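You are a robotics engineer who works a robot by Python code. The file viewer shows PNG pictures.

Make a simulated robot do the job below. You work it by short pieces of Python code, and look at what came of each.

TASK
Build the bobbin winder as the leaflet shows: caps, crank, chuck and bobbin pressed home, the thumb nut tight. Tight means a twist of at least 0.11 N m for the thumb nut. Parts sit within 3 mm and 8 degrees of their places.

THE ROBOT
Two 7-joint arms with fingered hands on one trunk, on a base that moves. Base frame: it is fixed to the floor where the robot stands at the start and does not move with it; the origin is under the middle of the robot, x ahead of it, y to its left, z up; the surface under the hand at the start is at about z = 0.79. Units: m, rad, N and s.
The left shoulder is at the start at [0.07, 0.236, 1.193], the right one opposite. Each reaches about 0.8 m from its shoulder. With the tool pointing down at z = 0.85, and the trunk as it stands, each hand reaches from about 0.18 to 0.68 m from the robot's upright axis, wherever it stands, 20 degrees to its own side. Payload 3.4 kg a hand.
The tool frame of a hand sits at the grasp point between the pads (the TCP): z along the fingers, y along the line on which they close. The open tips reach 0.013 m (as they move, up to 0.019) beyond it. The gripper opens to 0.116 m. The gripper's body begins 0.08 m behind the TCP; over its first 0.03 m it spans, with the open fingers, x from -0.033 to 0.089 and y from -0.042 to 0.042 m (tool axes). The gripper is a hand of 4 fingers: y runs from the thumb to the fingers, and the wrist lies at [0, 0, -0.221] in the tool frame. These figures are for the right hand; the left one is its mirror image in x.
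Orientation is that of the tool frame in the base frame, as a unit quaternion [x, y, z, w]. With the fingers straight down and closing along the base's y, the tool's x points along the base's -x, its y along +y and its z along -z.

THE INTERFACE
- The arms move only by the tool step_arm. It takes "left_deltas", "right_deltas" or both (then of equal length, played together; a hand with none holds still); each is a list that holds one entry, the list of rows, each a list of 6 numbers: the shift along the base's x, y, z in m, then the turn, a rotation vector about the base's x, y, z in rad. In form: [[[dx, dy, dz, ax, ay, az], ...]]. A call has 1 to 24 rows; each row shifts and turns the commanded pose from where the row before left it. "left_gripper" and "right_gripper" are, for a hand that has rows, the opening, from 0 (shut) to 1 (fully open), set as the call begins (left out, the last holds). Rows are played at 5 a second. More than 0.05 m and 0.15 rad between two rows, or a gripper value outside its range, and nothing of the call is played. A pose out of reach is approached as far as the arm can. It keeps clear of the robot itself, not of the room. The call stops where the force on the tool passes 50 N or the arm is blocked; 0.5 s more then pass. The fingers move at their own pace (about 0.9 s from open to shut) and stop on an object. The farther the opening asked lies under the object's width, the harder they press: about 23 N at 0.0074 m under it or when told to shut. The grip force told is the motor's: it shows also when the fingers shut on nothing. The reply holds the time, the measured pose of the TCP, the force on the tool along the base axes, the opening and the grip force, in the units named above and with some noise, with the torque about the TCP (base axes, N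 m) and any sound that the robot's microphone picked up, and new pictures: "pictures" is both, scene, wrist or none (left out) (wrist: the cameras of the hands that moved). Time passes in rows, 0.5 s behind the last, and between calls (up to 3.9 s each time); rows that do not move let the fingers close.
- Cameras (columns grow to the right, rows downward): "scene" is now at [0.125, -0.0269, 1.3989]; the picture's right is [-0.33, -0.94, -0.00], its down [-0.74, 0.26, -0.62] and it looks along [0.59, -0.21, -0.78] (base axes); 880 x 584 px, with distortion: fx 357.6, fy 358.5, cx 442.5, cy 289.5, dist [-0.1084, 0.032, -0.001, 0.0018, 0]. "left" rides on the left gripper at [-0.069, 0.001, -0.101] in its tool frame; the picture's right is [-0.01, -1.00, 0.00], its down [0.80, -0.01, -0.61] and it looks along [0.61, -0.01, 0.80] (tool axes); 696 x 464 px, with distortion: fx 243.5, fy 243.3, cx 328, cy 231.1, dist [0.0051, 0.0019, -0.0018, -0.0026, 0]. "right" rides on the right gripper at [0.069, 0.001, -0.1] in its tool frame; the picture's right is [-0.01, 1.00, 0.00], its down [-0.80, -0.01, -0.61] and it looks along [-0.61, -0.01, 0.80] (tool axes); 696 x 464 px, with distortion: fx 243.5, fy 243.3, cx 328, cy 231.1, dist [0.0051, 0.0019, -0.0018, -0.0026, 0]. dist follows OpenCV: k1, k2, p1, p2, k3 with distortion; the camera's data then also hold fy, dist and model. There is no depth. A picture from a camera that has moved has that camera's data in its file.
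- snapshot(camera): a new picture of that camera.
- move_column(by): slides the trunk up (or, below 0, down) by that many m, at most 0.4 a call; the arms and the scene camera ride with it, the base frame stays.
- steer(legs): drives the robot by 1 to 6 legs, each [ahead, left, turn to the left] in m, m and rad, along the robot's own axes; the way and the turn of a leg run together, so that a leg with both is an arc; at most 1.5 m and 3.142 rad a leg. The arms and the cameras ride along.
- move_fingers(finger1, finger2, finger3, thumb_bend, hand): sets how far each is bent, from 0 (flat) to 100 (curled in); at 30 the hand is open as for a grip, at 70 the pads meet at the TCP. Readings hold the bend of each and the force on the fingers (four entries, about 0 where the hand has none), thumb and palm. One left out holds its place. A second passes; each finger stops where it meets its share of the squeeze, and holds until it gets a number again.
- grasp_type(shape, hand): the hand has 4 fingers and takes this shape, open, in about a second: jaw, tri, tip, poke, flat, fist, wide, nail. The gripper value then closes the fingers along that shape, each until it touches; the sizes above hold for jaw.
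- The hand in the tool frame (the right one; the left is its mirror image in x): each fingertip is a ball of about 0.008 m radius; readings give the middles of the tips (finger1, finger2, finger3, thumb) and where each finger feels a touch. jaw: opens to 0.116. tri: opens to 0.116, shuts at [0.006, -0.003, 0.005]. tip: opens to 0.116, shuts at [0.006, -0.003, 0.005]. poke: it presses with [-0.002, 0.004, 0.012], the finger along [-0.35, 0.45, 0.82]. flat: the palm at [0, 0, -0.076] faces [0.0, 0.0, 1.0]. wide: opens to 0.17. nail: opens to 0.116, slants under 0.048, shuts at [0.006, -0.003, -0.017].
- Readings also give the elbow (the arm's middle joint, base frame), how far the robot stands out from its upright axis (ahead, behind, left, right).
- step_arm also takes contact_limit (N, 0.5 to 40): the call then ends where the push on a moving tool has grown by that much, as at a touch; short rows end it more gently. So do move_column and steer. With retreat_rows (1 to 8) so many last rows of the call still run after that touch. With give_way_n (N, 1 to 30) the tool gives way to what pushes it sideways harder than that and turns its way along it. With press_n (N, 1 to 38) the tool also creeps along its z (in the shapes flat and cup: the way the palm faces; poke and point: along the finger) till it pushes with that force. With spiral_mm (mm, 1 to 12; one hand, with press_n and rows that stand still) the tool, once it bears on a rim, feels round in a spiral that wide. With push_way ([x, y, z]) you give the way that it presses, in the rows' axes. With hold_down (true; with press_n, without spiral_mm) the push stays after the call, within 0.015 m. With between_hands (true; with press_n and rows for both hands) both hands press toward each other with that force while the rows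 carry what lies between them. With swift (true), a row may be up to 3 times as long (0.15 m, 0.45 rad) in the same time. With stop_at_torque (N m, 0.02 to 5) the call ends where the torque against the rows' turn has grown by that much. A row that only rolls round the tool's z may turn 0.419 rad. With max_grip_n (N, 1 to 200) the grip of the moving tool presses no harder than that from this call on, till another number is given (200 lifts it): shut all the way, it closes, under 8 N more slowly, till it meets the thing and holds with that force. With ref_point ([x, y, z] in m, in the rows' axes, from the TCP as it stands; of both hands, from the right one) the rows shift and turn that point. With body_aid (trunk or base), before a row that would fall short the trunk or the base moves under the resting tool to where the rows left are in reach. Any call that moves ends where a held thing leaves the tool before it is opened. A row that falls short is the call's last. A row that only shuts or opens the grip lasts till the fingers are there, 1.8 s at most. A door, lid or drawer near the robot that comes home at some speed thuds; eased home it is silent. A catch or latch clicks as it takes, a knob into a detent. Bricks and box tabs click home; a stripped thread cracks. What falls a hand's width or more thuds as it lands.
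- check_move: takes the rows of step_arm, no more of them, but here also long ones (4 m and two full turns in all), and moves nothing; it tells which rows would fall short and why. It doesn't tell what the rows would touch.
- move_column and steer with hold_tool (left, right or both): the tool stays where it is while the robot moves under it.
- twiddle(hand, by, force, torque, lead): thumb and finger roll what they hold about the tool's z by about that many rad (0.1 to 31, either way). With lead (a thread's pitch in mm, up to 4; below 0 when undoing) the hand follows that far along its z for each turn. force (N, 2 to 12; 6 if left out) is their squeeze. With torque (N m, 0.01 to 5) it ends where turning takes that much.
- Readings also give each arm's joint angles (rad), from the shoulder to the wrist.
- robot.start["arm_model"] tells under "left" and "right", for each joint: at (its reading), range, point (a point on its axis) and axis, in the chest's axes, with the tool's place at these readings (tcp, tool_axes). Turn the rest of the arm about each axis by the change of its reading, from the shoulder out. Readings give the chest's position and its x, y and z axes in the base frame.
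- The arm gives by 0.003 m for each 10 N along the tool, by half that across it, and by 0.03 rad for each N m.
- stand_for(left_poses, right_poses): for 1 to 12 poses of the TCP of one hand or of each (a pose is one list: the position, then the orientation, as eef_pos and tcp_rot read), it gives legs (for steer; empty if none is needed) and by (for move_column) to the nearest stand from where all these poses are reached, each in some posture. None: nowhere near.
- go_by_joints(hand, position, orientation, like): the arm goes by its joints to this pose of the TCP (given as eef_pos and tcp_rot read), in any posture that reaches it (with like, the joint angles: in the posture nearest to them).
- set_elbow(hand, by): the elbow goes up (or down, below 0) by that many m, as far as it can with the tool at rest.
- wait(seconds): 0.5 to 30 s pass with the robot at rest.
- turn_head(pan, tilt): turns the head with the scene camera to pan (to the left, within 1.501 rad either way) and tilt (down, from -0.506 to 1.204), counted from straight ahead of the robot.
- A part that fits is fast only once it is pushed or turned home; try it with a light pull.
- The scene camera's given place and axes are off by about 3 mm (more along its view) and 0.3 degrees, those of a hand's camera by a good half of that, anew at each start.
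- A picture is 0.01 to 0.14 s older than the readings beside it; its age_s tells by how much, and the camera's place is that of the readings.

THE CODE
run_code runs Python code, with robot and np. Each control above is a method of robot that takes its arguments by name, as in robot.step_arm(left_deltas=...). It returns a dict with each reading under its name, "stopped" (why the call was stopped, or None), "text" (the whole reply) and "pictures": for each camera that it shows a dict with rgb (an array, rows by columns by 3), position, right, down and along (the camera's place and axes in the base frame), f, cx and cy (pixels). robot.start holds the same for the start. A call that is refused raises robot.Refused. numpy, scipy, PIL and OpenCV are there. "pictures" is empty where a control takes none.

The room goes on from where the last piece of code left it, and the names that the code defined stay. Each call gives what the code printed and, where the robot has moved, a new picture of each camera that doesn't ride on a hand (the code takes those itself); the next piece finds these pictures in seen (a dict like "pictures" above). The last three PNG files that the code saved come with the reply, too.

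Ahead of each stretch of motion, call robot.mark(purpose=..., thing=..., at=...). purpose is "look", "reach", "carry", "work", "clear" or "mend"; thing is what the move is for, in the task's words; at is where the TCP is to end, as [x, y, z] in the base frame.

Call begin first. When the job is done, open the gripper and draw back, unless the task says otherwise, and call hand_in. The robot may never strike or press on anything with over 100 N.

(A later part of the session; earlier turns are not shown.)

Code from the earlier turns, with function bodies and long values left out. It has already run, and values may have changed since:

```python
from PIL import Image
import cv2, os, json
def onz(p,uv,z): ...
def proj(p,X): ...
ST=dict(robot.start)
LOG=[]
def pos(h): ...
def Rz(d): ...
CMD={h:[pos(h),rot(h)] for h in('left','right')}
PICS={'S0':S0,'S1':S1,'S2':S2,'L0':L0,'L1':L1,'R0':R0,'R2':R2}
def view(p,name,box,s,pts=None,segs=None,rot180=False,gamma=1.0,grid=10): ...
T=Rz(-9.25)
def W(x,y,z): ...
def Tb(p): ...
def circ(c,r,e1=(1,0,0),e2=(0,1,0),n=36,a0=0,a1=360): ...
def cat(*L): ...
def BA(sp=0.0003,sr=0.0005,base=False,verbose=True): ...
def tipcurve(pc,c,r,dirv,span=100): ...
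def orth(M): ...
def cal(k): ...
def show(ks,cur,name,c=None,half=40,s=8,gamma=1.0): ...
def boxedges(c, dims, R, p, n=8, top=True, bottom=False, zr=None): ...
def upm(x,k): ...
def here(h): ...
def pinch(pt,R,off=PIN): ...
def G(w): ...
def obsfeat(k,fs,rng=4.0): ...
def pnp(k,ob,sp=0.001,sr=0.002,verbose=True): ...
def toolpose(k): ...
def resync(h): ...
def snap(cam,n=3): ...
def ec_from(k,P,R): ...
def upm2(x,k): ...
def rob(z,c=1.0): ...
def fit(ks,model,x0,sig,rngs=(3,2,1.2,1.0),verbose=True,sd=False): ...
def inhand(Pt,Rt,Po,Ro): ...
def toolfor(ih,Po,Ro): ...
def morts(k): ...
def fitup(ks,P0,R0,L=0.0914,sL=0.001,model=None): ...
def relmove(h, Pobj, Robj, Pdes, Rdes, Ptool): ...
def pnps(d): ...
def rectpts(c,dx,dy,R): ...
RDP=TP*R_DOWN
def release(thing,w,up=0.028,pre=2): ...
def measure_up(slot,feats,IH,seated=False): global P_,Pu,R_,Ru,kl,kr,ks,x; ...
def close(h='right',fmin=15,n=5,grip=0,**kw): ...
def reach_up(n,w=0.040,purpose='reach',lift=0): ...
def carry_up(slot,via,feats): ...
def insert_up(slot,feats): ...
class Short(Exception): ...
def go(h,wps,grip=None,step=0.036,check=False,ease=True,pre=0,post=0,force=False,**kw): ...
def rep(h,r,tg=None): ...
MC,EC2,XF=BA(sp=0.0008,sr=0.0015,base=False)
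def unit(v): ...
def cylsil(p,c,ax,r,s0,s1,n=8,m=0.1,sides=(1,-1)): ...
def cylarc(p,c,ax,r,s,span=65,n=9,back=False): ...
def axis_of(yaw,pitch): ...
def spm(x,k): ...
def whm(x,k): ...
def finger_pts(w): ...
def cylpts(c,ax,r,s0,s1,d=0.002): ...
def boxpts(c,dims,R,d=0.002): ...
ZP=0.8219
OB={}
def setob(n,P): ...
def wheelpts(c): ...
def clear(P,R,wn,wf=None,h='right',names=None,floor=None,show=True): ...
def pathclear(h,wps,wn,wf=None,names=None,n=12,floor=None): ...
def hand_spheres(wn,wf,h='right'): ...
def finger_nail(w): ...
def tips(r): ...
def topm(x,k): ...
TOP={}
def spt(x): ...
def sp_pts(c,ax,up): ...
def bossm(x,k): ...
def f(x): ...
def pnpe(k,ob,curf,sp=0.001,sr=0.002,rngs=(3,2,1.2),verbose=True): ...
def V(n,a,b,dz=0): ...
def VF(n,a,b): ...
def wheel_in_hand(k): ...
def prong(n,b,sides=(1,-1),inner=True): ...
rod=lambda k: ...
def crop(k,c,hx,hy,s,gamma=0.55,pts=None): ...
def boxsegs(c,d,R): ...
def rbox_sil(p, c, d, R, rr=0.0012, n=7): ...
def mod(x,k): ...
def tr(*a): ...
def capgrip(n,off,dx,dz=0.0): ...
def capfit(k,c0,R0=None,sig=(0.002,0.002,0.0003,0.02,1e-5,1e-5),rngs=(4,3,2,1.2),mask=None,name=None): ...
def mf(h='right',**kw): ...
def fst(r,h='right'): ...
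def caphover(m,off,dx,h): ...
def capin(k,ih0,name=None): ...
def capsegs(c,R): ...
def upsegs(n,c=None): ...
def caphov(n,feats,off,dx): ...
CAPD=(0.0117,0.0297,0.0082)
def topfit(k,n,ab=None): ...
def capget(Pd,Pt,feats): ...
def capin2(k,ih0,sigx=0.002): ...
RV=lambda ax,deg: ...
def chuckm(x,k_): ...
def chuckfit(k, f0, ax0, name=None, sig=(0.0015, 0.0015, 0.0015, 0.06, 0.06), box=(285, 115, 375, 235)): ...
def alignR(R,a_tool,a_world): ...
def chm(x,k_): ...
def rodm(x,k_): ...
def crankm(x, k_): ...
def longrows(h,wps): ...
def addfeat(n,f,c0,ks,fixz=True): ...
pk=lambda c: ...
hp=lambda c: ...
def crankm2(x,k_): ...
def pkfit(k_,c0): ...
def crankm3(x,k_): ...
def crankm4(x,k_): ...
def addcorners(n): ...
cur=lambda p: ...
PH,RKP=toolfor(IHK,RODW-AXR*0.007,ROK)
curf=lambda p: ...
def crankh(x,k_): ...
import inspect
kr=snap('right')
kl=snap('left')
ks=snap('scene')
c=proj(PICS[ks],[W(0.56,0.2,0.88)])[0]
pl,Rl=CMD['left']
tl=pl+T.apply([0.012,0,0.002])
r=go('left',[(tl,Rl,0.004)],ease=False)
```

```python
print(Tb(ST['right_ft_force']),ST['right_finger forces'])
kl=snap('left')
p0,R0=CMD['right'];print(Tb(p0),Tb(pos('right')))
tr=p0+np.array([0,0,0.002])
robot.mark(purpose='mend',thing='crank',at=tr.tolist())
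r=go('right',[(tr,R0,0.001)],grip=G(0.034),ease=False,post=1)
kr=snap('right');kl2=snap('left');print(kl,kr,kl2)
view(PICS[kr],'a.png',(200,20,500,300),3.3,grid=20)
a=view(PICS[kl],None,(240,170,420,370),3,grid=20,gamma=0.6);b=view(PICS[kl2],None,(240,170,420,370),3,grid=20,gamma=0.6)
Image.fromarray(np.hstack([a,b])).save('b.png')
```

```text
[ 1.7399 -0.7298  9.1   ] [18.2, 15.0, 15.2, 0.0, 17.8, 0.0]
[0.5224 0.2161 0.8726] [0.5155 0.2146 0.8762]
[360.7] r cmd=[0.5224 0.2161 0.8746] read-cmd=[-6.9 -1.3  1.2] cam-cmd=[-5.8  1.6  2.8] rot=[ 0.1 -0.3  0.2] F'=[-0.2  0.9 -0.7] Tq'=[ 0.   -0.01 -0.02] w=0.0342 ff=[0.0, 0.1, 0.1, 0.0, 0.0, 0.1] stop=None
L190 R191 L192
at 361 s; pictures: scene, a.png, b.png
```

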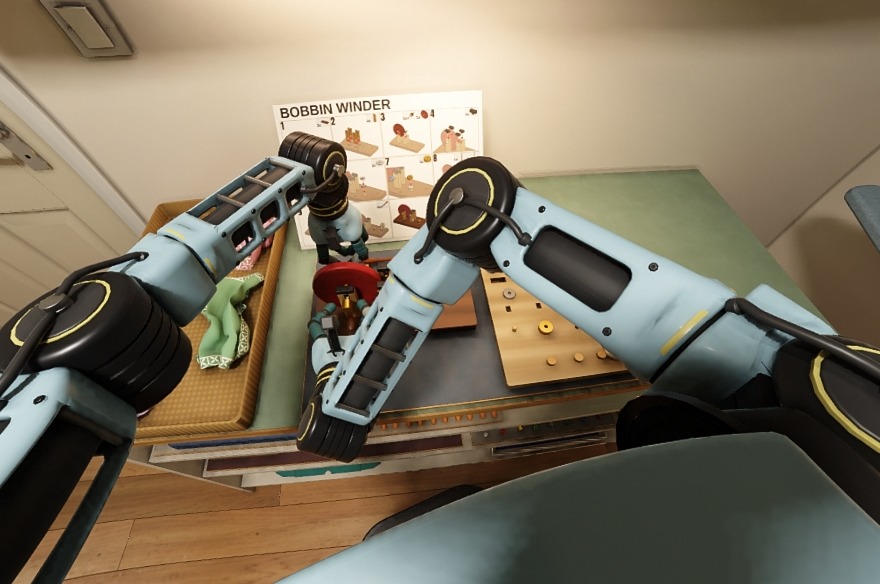

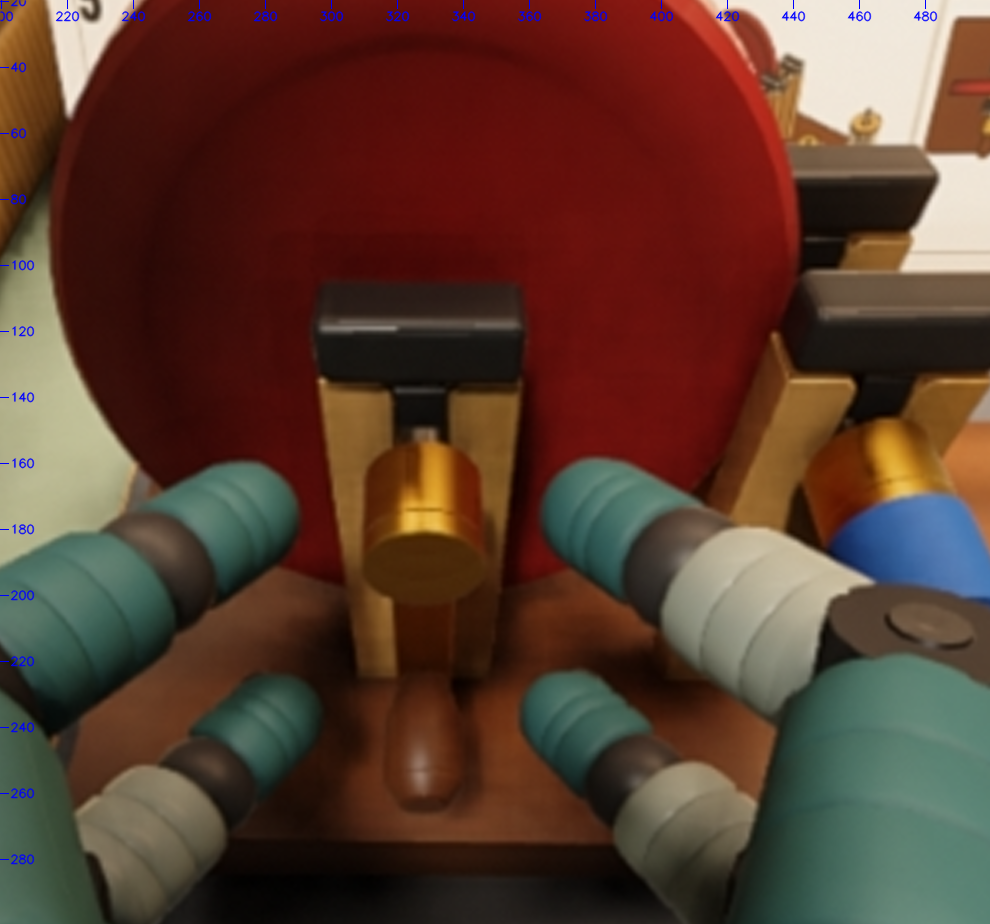

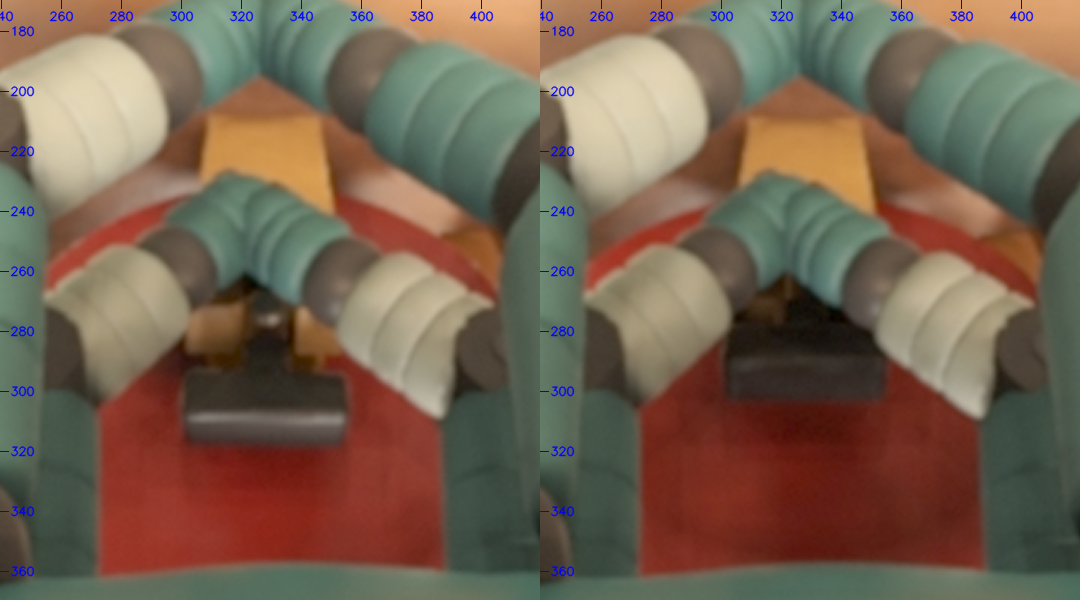

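```python
last=None
for i,l in enumerate(LOG):
    if 'right_bend' not in l: continue
    key=(l['right_shape'],tuple(np.round(np.array(l['right_bend'])/3)))
    if key!=last:
        t=np.array(l['right_fingertips'])*1000
        print(i,l['clock'],l['right_shape'],'w',l['right_gripper_width'],'gf',l['right_gripper_force'],l['right_bend'],[round(x,1) for x in l['right_finger forces']],'f1',t[0].round(0),'th',t[3].round(0),'f2',t[1].round(0))
    last=key
for k in ['wheel','cap2','cap3','chuck','spin']:
    if k in OB: print(k,OB[k] if not hasattr(OB[k],'shape') else OB[k].shape)
print(list(OB.keys()))
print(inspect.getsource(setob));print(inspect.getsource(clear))
```

```text
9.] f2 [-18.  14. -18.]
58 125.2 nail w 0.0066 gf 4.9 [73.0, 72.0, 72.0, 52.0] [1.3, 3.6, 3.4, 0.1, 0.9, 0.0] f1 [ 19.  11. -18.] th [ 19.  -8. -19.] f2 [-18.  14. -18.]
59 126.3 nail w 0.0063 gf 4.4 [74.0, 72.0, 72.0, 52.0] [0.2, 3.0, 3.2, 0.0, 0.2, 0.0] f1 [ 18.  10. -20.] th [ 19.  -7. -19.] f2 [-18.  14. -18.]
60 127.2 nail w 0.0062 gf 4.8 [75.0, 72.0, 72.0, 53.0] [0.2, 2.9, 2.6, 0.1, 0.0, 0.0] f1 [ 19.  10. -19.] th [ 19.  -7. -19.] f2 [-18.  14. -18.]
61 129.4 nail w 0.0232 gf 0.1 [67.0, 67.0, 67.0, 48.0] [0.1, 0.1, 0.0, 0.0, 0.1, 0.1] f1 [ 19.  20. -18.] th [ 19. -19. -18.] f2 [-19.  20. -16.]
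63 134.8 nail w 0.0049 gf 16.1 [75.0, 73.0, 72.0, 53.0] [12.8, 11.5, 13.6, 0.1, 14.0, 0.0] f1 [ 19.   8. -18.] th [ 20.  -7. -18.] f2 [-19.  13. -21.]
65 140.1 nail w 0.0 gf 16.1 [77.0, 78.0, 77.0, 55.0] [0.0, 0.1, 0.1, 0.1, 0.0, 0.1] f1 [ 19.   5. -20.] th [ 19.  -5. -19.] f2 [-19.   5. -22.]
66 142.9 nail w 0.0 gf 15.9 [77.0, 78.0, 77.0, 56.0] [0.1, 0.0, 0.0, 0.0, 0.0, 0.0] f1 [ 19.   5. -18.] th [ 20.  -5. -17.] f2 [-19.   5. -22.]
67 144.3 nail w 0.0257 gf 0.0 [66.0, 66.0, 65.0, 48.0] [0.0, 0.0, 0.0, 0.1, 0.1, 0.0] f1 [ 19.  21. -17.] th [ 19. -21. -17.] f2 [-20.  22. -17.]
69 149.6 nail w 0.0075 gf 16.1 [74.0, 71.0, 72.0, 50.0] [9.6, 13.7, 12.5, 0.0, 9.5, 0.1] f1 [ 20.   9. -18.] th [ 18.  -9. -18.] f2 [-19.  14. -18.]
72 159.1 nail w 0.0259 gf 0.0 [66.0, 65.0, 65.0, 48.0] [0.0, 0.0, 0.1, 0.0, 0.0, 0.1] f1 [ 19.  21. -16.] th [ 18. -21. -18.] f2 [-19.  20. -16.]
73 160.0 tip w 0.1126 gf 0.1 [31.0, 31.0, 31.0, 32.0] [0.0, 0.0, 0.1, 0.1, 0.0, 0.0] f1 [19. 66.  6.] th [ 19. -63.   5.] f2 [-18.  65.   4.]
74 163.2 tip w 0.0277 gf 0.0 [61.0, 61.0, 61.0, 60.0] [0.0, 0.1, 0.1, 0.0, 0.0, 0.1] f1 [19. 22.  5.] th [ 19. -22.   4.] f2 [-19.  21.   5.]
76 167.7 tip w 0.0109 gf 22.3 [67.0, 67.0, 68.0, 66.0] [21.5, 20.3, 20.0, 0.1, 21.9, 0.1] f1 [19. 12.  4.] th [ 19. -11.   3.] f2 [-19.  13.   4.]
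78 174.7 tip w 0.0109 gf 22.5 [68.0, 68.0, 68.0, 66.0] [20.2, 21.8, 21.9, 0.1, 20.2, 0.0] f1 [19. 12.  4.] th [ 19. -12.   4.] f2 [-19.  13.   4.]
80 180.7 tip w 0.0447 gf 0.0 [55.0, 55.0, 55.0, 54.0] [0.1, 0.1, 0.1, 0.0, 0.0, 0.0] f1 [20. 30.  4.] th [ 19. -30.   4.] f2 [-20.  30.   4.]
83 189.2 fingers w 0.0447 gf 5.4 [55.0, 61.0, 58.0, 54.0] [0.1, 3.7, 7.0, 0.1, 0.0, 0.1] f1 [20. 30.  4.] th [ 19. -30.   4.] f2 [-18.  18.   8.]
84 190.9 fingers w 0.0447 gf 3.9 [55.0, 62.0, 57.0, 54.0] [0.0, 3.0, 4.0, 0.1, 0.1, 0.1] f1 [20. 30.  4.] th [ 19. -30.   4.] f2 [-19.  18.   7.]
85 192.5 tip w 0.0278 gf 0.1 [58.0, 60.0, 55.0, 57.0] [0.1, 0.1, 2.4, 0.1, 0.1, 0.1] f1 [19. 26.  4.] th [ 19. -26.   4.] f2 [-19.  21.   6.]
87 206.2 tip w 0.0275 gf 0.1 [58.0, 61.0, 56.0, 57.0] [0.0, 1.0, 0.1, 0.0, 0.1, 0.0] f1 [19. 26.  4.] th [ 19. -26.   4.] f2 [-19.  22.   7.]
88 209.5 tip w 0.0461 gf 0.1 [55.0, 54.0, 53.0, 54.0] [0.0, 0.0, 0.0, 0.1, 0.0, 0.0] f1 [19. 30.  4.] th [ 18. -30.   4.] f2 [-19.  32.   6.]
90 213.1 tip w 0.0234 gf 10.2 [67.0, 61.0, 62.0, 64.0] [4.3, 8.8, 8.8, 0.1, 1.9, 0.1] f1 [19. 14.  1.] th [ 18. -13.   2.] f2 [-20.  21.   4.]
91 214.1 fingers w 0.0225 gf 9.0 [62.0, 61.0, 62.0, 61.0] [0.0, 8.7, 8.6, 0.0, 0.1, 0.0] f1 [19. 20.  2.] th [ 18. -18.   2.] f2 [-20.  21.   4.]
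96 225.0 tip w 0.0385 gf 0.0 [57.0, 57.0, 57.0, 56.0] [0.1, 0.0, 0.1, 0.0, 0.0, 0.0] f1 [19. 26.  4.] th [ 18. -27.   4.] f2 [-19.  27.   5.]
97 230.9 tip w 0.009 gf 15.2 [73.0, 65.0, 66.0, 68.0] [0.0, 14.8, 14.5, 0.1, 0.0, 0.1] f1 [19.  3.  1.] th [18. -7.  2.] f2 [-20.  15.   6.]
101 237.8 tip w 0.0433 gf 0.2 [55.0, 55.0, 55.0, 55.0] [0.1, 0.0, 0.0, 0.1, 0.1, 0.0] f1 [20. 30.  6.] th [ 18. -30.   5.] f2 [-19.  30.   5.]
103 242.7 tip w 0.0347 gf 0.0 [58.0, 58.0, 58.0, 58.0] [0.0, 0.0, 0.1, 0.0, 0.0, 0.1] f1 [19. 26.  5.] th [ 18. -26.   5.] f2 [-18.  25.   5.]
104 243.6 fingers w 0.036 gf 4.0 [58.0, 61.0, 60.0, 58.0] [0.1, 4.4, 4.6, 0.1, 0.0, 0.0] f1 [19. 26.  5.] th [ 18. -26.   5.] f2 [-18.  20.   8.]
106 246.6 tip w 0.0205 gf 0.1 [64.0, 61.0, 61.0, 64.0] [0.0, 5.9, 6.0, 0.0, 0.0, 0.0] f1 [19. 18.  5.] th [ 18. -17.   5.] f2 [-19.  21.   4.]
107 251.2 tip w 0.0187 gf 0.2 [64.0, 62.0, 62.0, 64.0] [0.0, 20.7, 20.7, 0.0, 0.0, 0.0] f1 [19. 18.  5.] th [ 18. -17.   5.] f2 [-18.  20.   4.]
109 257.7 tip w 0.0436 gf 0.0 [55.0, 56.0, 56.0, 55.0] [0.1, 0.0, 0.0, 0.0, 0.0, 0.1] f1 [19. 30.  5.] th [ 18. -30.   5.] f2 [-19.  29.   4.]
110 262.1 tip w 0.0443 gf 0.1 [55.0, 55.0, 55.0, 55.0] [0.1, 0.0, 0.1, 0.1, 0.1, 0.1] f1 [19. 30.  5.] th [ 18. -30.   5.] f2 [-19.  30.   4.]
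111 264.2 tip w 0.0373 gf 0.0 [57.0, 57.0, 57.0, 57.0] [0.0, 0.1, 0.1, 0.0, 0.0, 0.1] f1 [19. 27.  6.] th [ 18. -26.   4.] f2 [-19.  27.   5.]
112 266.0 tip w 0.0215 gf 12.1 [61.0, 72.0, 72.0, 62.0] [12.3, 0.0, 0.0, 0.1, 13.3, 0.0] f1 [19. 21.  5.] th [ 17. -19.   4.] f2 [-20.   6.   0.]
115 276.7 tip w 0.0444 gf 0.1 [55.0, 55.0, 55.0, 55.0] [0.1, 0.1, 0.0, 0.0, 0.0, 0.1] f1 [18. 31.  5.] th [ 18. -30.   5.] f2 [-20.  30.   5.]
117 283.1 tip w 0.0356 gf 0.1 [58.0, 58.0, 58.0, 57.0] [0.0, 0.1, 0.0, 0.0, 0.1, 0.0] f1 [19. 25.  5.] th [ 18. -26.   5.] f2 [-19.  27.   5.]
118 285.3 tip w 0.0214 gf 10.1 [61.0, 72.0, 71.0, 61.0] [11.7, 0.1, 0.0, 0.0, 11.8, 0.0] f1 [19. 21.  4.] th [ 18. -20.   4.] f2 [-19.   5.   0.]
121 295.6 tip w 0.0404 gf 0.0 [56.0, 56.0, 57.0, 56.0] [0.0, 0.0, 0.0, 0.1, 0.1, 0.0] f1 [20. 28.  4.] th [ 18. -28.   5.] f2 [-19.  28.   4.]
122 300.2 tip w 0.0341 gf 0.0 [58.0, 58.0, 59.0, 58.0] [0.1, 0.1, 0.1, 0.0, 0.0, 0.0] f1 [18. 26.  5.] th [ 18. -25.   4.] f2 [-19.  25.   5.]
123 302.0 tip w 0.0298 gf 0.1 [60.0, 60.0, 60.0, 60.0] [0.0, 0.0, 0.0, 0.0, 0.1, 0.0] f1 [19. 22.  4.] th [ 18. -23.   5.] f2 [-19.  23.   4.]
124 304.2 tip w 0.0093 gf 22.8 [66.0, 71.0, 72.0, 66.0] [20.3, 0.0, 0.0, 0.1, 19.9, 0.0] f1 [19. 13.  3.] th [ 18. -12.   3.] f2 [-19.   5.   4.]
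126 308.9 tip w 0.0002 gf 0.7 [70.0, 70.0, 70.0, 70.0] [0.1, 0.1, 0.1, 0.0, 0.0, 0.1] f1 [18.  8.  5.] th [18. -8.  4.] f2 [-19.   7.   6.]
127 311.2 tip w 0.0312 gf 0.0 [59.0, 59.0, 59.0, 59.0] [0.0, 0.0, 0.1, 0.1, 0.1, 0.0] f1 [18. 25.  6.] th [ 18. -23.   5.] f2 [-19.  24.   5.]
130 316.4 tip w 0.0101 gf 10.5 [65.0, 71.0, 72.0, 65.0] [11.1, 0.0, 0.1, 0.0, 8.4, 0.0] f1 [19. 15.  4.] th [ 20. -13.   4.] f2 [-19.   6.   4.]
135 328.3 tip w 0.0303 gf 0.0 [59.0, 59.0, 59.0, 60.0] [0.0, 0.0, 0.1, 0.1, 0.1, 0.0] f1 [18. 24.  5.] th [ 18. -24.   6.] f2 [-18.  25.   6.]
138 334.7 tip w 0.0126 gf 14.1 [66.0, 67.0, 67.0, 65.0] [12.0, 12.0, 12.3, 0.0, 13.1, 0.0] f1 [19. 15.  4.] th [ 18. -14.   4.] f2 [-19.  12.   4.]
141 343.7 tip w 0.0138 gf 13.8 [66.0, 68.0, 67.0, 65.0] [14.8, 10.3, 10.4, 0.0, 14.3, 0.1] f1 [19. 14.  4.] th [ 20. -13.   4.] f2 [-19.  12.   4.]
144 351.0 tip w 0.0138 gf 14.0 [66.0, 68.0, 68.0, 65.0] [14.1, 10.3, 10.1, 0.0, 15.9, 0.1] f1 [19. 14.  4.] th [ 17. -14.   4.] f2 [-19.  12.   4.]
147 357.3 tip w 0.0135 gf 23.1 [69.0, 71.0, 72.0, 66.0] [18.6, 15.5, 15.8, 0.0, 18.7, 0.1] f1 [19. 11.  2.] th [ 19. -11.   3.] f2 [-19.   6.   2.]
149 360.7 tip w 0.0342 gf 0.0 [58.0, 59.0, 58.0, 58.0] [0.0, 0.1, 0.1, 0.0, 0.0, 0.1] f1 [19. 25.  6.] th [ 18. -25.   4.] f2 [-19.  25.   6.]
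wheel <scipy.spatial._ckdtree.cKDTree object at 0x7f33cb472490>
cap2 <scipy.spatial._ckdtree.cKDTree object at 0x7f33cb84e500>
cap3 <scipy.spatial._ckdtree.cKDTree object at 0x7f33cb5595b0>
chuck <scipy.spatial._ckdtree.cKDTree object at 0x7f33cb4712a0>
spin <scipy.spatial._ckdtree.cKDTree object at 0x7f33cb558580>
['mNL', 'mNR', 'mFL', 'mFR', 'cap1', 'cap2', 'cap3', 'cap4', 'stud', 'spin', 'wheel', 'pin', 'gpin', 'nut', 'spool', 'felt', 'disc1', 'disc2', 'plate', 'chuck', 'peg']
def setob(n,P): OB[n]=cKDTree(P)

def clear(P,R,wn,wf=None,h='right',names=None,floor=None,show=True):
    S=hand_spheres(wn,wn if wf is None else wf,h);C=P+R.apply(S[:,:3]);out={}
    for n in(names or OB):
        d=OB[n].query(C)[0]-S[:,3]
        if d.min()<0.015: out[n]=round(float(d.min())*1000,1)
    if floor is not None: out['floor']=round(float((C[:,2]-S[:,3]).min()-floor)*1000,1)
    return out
at 361 s; pictures: none, as the robot has not moved
```

```python
CMD['right']=[pos('right')+T.apply([0.001,0.0013,-0.001]),CMD['right'][1]]
p0,R0=CMD['right']
tr=p0+T.apply([-0.068,0,0.012])
go('right',[(tr,R0)],check=True)
pl,Rl=CMD['left']
RLS=Rz(90)*RDP
print((T.inv()*RLS).as_matrix().round(2),(T.inv()*RDP).as_matrix().round(2))
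w1=(W(0.626,0.2154,0.965),Rl);w2=(W(0.569,0.197,0.985),RLS)
go('left',[w1,w2],check=True)
print(robot.check_move(left_deltas=[longrows('left',[w1,w2,(W(0.569,0.197,0.92),RLS),(W(0.56,0.197,0.89),RLS)])])['text'][:400])
D=OB['wheel'].data;Dt=np.array([Tb(d) for d in D]);print(Dt.min(0),Dt.max(0))
for n in ['cap1','cap2','cap3','cap4','mNL','mFL']:
    Dt=np.array([Tb(d) for d in OB[n].data]);print(n,Dt.min(0),Dt.max(0))
```

```text
2 every row is in reach
[[ 0. -1.  0.]
 [-1. -0.  0.]
 [-0.  0. -1.]] [[-1. -0.  0.]
 [-0.  1.  0.]
 [-0.  0. -1.]]
16 every row is in reach
every row is in reach
left fingertips at the last pose, as now bent (base frame): [[0.579, 0.126, 0.886], [0.574, 0.088, 0.885], [0.579, 0.087, 0.89], [0.588, 0.124, 0.886]]
[0.533 0.156 0.828] [0.602 0.276 0.948]
cap1 [0.5439 0.1324 0.9014] [0.5561 0.1624 0.9104]
cap2 [0.5439 0.2018 0.9014] [0.5561 0.2319 0.9104]
cap3 [0.5889 0.2006 0.9014] [0.6011 0.2306 0.9104]
cap4 [0.5829 0.1318 0.9014] [0.5951 0.1618 0.9104]
mNL [0.5437 0.201  0.822 ] [0.5558 0.2311 0.8997]
mFL [0.5817 0.2011 0.822 ] [0.5939 0.2312 0.8997]
at 361 s; pictures: scene
```

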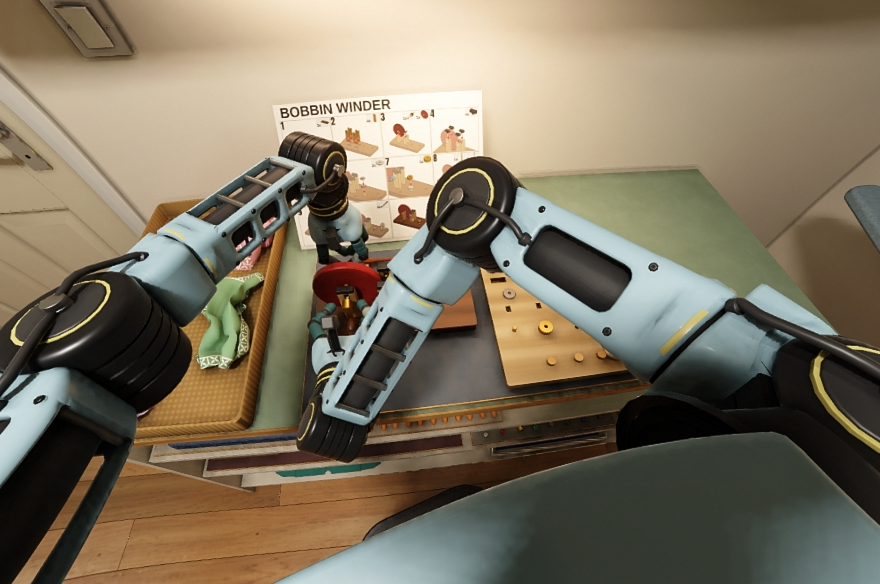

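```python
robot.mark(purpose='clear',thing='crank',at=tr.tolist())
r=go('right',[(tr,R0,0.025)])
w1=(W(0.626,0.2154,0.968),Rl);w2=(W(0.569,0.197,0.985),RLS)
robot.mark(purpose='mend',thing='caps',at=w2[0].tolist())
r=go('left',[w1,w2],grip=G(0.026),post=1)
kl=snap('left');kr=snap('right');print(kl,kr)
view(PICS[kl],'a.png',(180,100,500,400),3.2,grid=20,gamma=0.8)
view(PICS[kr],'b.png',(180,0,500,300),3.2,grid=20,gamma=0.8)
```

```text
[362.1] r cmd=[0.4485 0.2161 0.8868] read-cmd=[-1.7 -0.1  0. ] cam-cmd=[-1.4  1.1  0.8] rot=[ 0.1 -0.2  0.5] F'=[-0.  -0.4  0.6] Tq'=[-0.03  0.01 -0.02] w=0.0342 ff=[0.0, 0.0, 0.1, 0.1, 0.1, 0.0] stop=None
[366.0] l cmd=[0.569 0.197 0.985] read-cmd=[-1.7  1.7  0.1] cam-cmd=[-0.2  1.3  0.3] rot=[-0.4 -0.  -0.1] F'=[-0.3 -0.4 -0.1] Tq'=[ 0.07 -0.03  0.  ] w=0.027 ff=[0.0, 0.0, 0.0, 0.0, 0.0, 0.0] stop=None
L193 R194
at 366 s; pictures: scene, a.png, b.png
```

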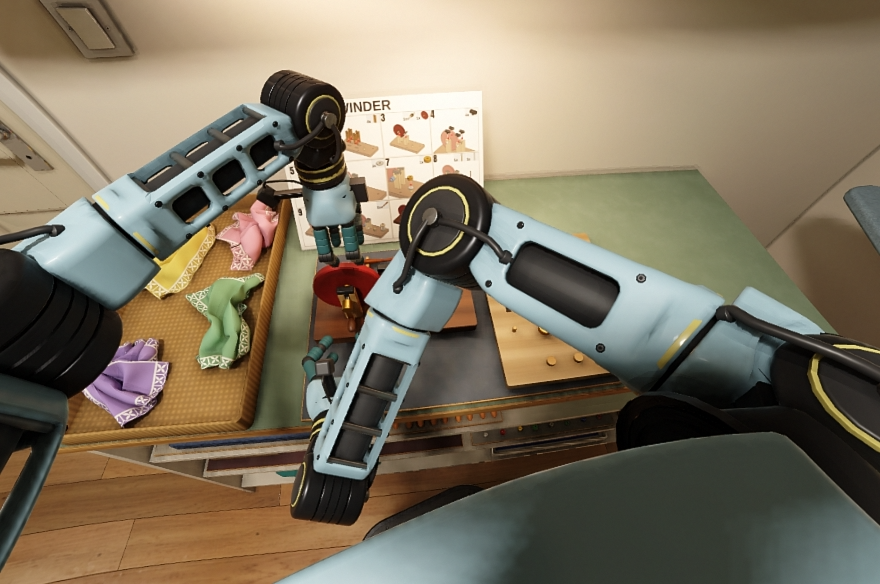

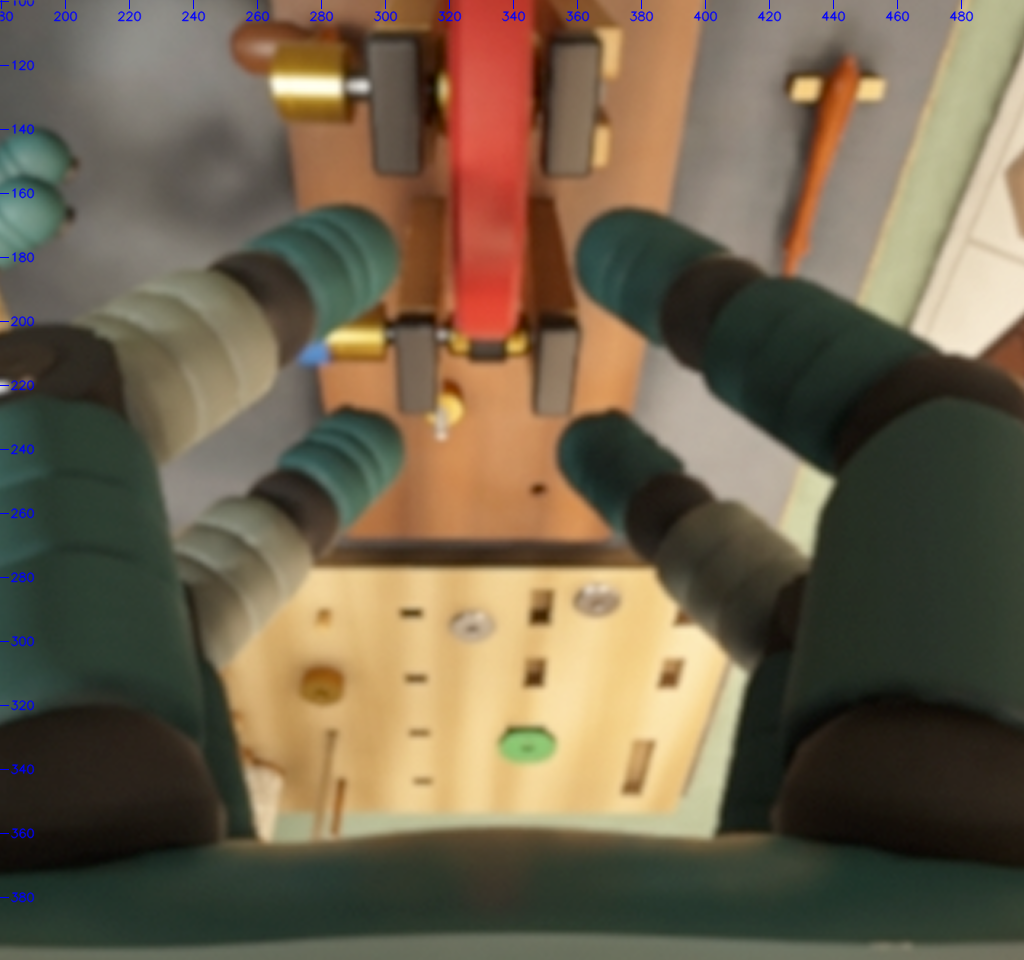

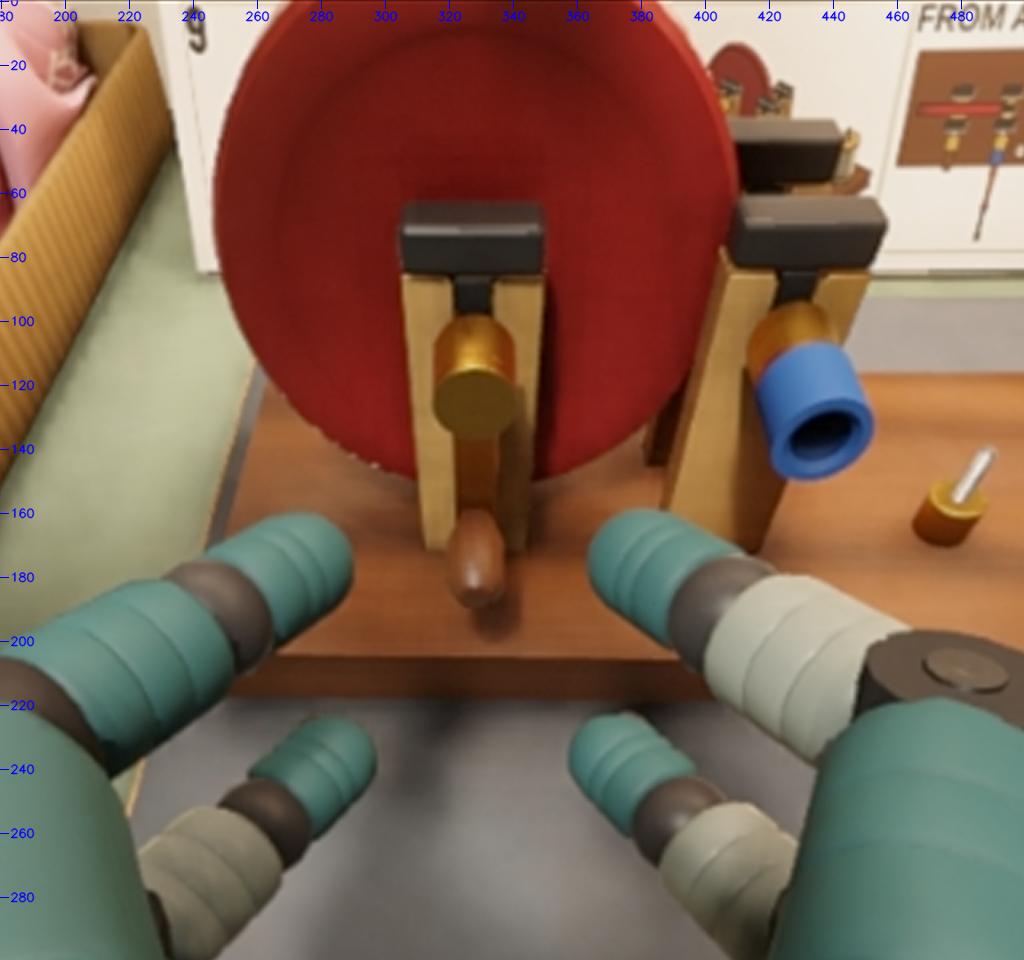

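```python
print(CAPD)
view(PICS[kl],'a.png',(240,60,400,240),6,grid=10,gamma=0.7)
```

```text
(0.0117, 0.0297, 0.0082)
at 366 s; pictures: a.png
```

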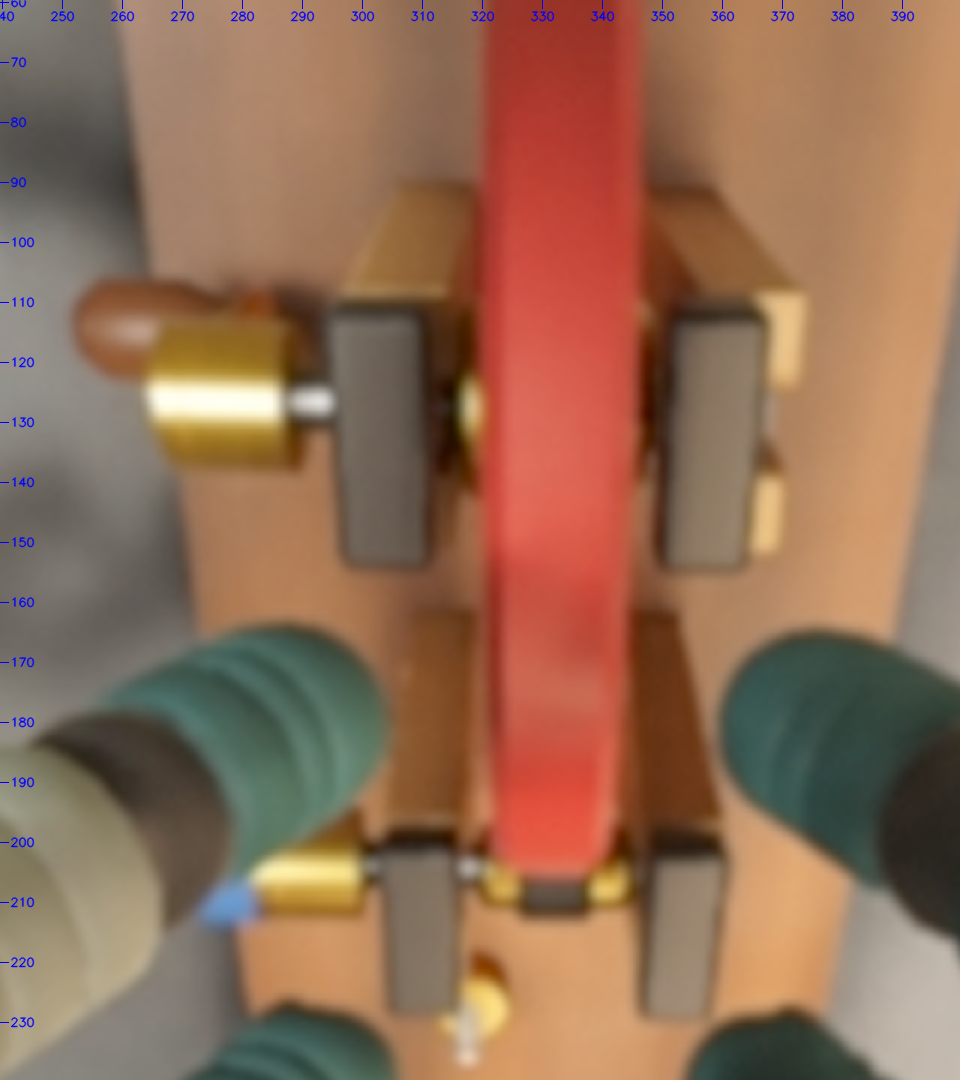

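```python
ims=[]
for k in ['R178','R181','R183','R184','R191','R194']:
    p=cal(k);c=proj(p,[W(0.545,0.216,0.900)])[0];d=np.linalg.norm(p['position']-W(0.545,0.216,0.9))
    hw=int(round(0.022*243/d));s=240/hw
    a=view(p,None,(c[0]-hw,c[1]-hw,c[0]+hw,c[1]+hw),s,grid=0,gamma=0.6);a=cv2.resize(a,(480,480));cv2.putText(a,k,(5,20),0,0.7,(0,255,0),2);ims.append(a)
    print(k,Tb(p['position']))
Image.fromarray(np.vstack([np.hstack(ims[:3]),np.hstack(ims[3:])])).save('a.png')
for i,l in enumerate(LOG):
    hs=[v for k,v in l.items() if 'heard' in k or 'sound' in k]
    if hs and hs[0]: print(i,l['clock'],hs)
```

```text
R178 [0.449  0.2133 0.9722]
R181 [0.4505 0.2143 0.9718]
R183 [0.446  0.2128 0.9721]
R184 [0.444  0.213  0.9754]
R191 [0.4438 0.2155 0.9764]
R194 [0.3748 0.2147 0.9867]
65 140.1 ['thud']
94 220.7 ['snap']
108 254.3 ['snap']
114 274.2 ['snap']
120 293.3 ['snap']
126 308.9 ['thud']
133 324.4 ['snap']
147 357.3 ['pop, pop']
at 366 s; pictures: a.png
```

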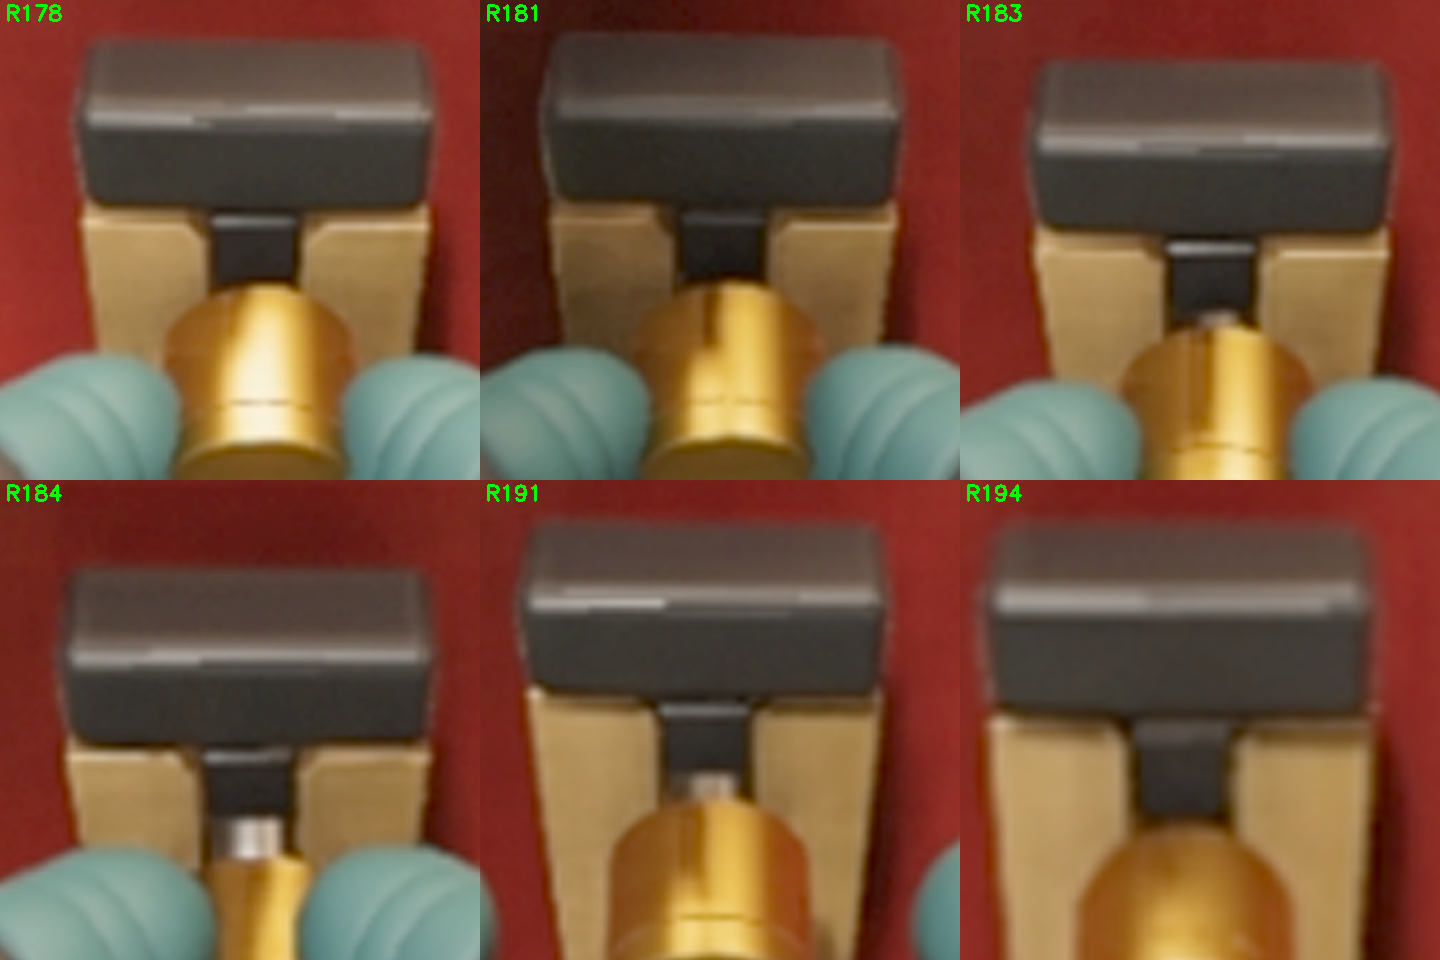

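```python
print({k:Tb(v).round(4).tolist() for k,v in XF.items()})
print(TOP)
```

```text
{'felt': [0.603, -0.2036, 0.8185], 'hG': [0.5211, 0.1151, 0.8215], 'hS': [0.5975, 0.0233, 0.8217], 'mFL': [0.5878, 0.2162, 0.822], 'mFR': [0.588, 0.147, 0.8219], 'mNL': [0.5498, 0.2161, 0.8219], 'mNR': [0.5501, 0.1468, 0.8219], 'nut': [0.4824, -0.1306, 0.8274], 'tFL': [0.6837, -0.0677, 0.8167], 'tFR': [0.6843, -0.1279, 0.8165], 'tNL': [0.6048, -0.0686, 0.816], 'tNR': [0.605, -0.1286, 0.8163], 'washer': [0.5681, -0.0828, 0.8187], 'washer2': [0.6334, -0.0598, 0.8195], 'boss': [0.5544, 0.077, 0.8338], 'pk1': [0.5346, -0.0741, 0.8163], 'pk2': [0.5349, -0.1341, 0.8163], 'pk3': [0.5352, -0.194, 0.8163], 'pk1e': [0.5281, -0.0741, 0.8163], 'pk2e': [0.5284, -0.1341, 0.8163], 'pk3e': [0.5287, -0.194, 0.8163], 'pk1a': [0.5411, -0.0697, 0.8163], 'pk1b': [0.5411, -0.0785, 0.8163], 'pk1c': [0.5281, -0.0785, 0.8163], 'pk1d': [0.5281, -0.0697, 0.8163], 'pk2a': [0.5414, -0.1297, 0.8163], 'pk2b': [0.5414, -0.1385, 0.8163], 'pk2c': [0.5284, -0.1385, 0.8163], 'pk2d': [0.5284, -0.1297, 0.8163], 'pk3a': [0.5417, -0.1896, 0.8163], 'pk3b': [0.5417, -0.1984, 0.8163], 'pk3c': [0.5287, -0.1984, 0.8163], 'pk3d': [0.5287, -0.1896, 0.8163]}
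{'mNR': array([ 0.5507,  0.1474,  0.8995,  0.0027, -0.0001,  0.    ]), 'mFR': array([ 0.5885,  0.1464,  0.8994,  0.0023,  0.0002, -0.0003]), 'mNL': array([ 0.5507,  0.2168,  0.8997, -0.001 , -0.    ,  0.    ]), 'mFL': array([ 0.5887,  0.2164,  0.8997, -0.0046,  0.0001,  0.    ])}
at 366 s; pictures: none, as the robot has not moved
```

```python
kl='L193';kr='R194'
ob=obsfeat(kl,['washer','washer2','pk1','pk2','pk3','tNL','tNR','tFR'],rng=4)
pnp(kl,ob,sp=0.0015,sr=0.003)
p=cal(kl)
for n in ['hS','boss']:
    o=obsfeat(kl,[n],rng=5)
    if n in o: print(n,Tb(onz(p,o[n],XF[n][2]))-Tb(XF[n]))
cN,RN=capfit(kl,W(0.5505,0.2165,0.9036),sig=(0.003,0.003,0.0005,0.04,1e-5,1e-5))
cF,RF=capfit(kl,W(0.5935,0.2165,0.9036),sig=(0.003,0.003,0.0005,0.04,1e-5,1e-5))
print(Tb(cN),(T.inv()*RN).as_euler('ZYX',degrees=True),Tb(cF),(T.inv()*RF).as_euler('ZYX',degrees=True))
for uv in [(374,108.5),(372,124),(370,139),(369,152.5),(296.5,108),(313,108)]:
    print(uv,Tb(onz(p,uv,0.8995)).round(4))
for uv in [(264,127),(287.5,127)]: print('hub',Tb(onz(p,uv,0.893)).round(4))
segs=capsegs(cN,RN)[:2]+capsegs(cF,RF)[:2]+upsegs('mNL',W(0.5505,0.2168,0.8995))+upsegs('mFL',W(0.599,0.2164,0.8995))
view(p,'a.png',(240,80,400,240),6,grid=10,gamma=0.7,segs=segs)
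p=cal(kr)
segs=capsegs(cN,RN)+upsegs('mNL',W(0.5505,0.2168,0.8995))+[np.array([W(0.503,0.0,ZP),W(0.503,0.3,ZP)]),circ(XF['boss'],0.0078)[0]]
view(p,'b.png',(270,30,510,230),4.5,grid=10,gamma=0.7,segs=segs)
```

```text
L193 pnp shift T-frame mm [-0.33 -1.2   0.36] deg [-0.05  0.04 -0.02] {'washer': [0.3, 0.6], 'washer2': [-0.1, -0.7], 'pk1': [-0.0, 0.2], 'pk2': [-0.0, 0.0], 'pk3': [0.0, -1.0], 'tNL': [-0.1, 0.1], 'tNR': [0.1, 0.2], 'tFR': [-0.2, 0.1]}
hS [-0.0007  0.0031  0.    ]
boss [0.0006 0.0005 0.    ]
med res px 0.09 n 34 sd 
med res px 0.15 n 30 sd 
[0.549  0.2159 0.9037] [ 0.6521 -0.     -0.    ] [0.5903 0.2159 0.9036] [ 0.9239 -0.     -0.    ]
(374, 108.5) [0.5989 0.2315 0.8995]
(372, 124) [0.5987 0.2214 0.8995]
(370, 139) [0.5984 0.2108 0.8995]
(369, 152.5) [0.5988 0.2006 0.8995]
(296.5, 108) [0.545  0.2312 0.8995]
(313, 108) [0.5565 0.2314 0.8995]
hub [0.519  0.2167 0.893 ]
hub [0.5366 0.217  0.893 ]
at 366 s; pictures: a.png, b.png
```

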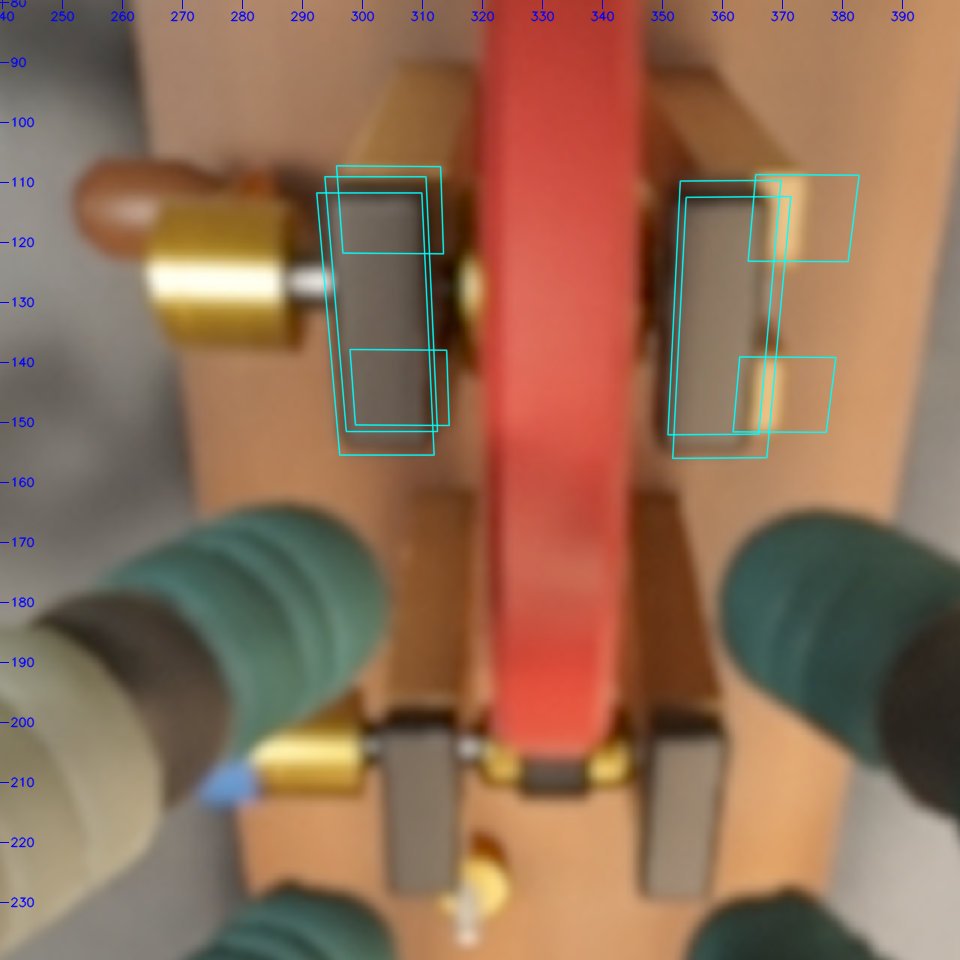

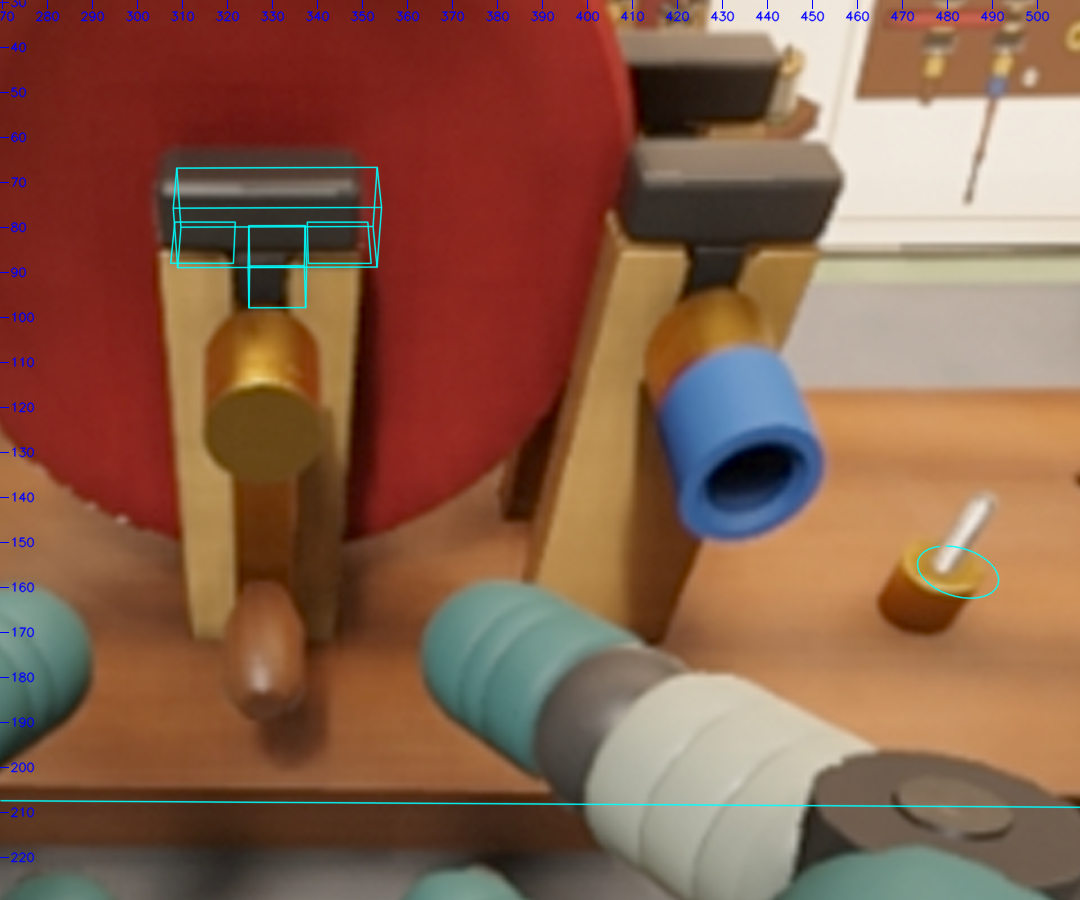

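```python
for uv in [(320.5,125),(346,125),(321,100),(347,100)]: print(Tb(onz(cal('L193'),uv,0.9478)).round(4))
hv=W(0.5703,0.2160,0.972)
robot.mark(purpose='mend',thing='caps',at=W(0.5703,0.216,0.9095).tolist())
r=go('left',[(hv,RDP)],grip=G(0.042),post=1)
kl=snap('left');kr=snap('right');print(kl,kr)
view(PICS[kl],'a.png',(0,0,696,464),1.5,grid=50,gamma=0.8)
view(PICS[kr],'b.png',(180,0,500,300),3.2,grid=20,gamma=0.8)
```

```text
[0.5629 0.2327 0.9478]
[0.5765 0.2328 0.9478]
[0.5633 0.2446 0.9478]
[0.5764 0.2447 0.9478]
[369.4] l cmd=[0.5703 0.216  0.972 ] read-cmd=[-3.6  0.2 -0.1] cam-cmd=[-3.5  1.2  0.3] rot=[-0.2  0.5  0.1] F'=[0.3 0.6 0.2] Tq'=[ 0.01 -0.02  0.  ] w=0.0425 ff=[0.0, 0.1, 0.0, 0.0, 0.1, 0.0] stop=None
L195 R196
at 369 s; pictures: scene, a.png, b.png
```

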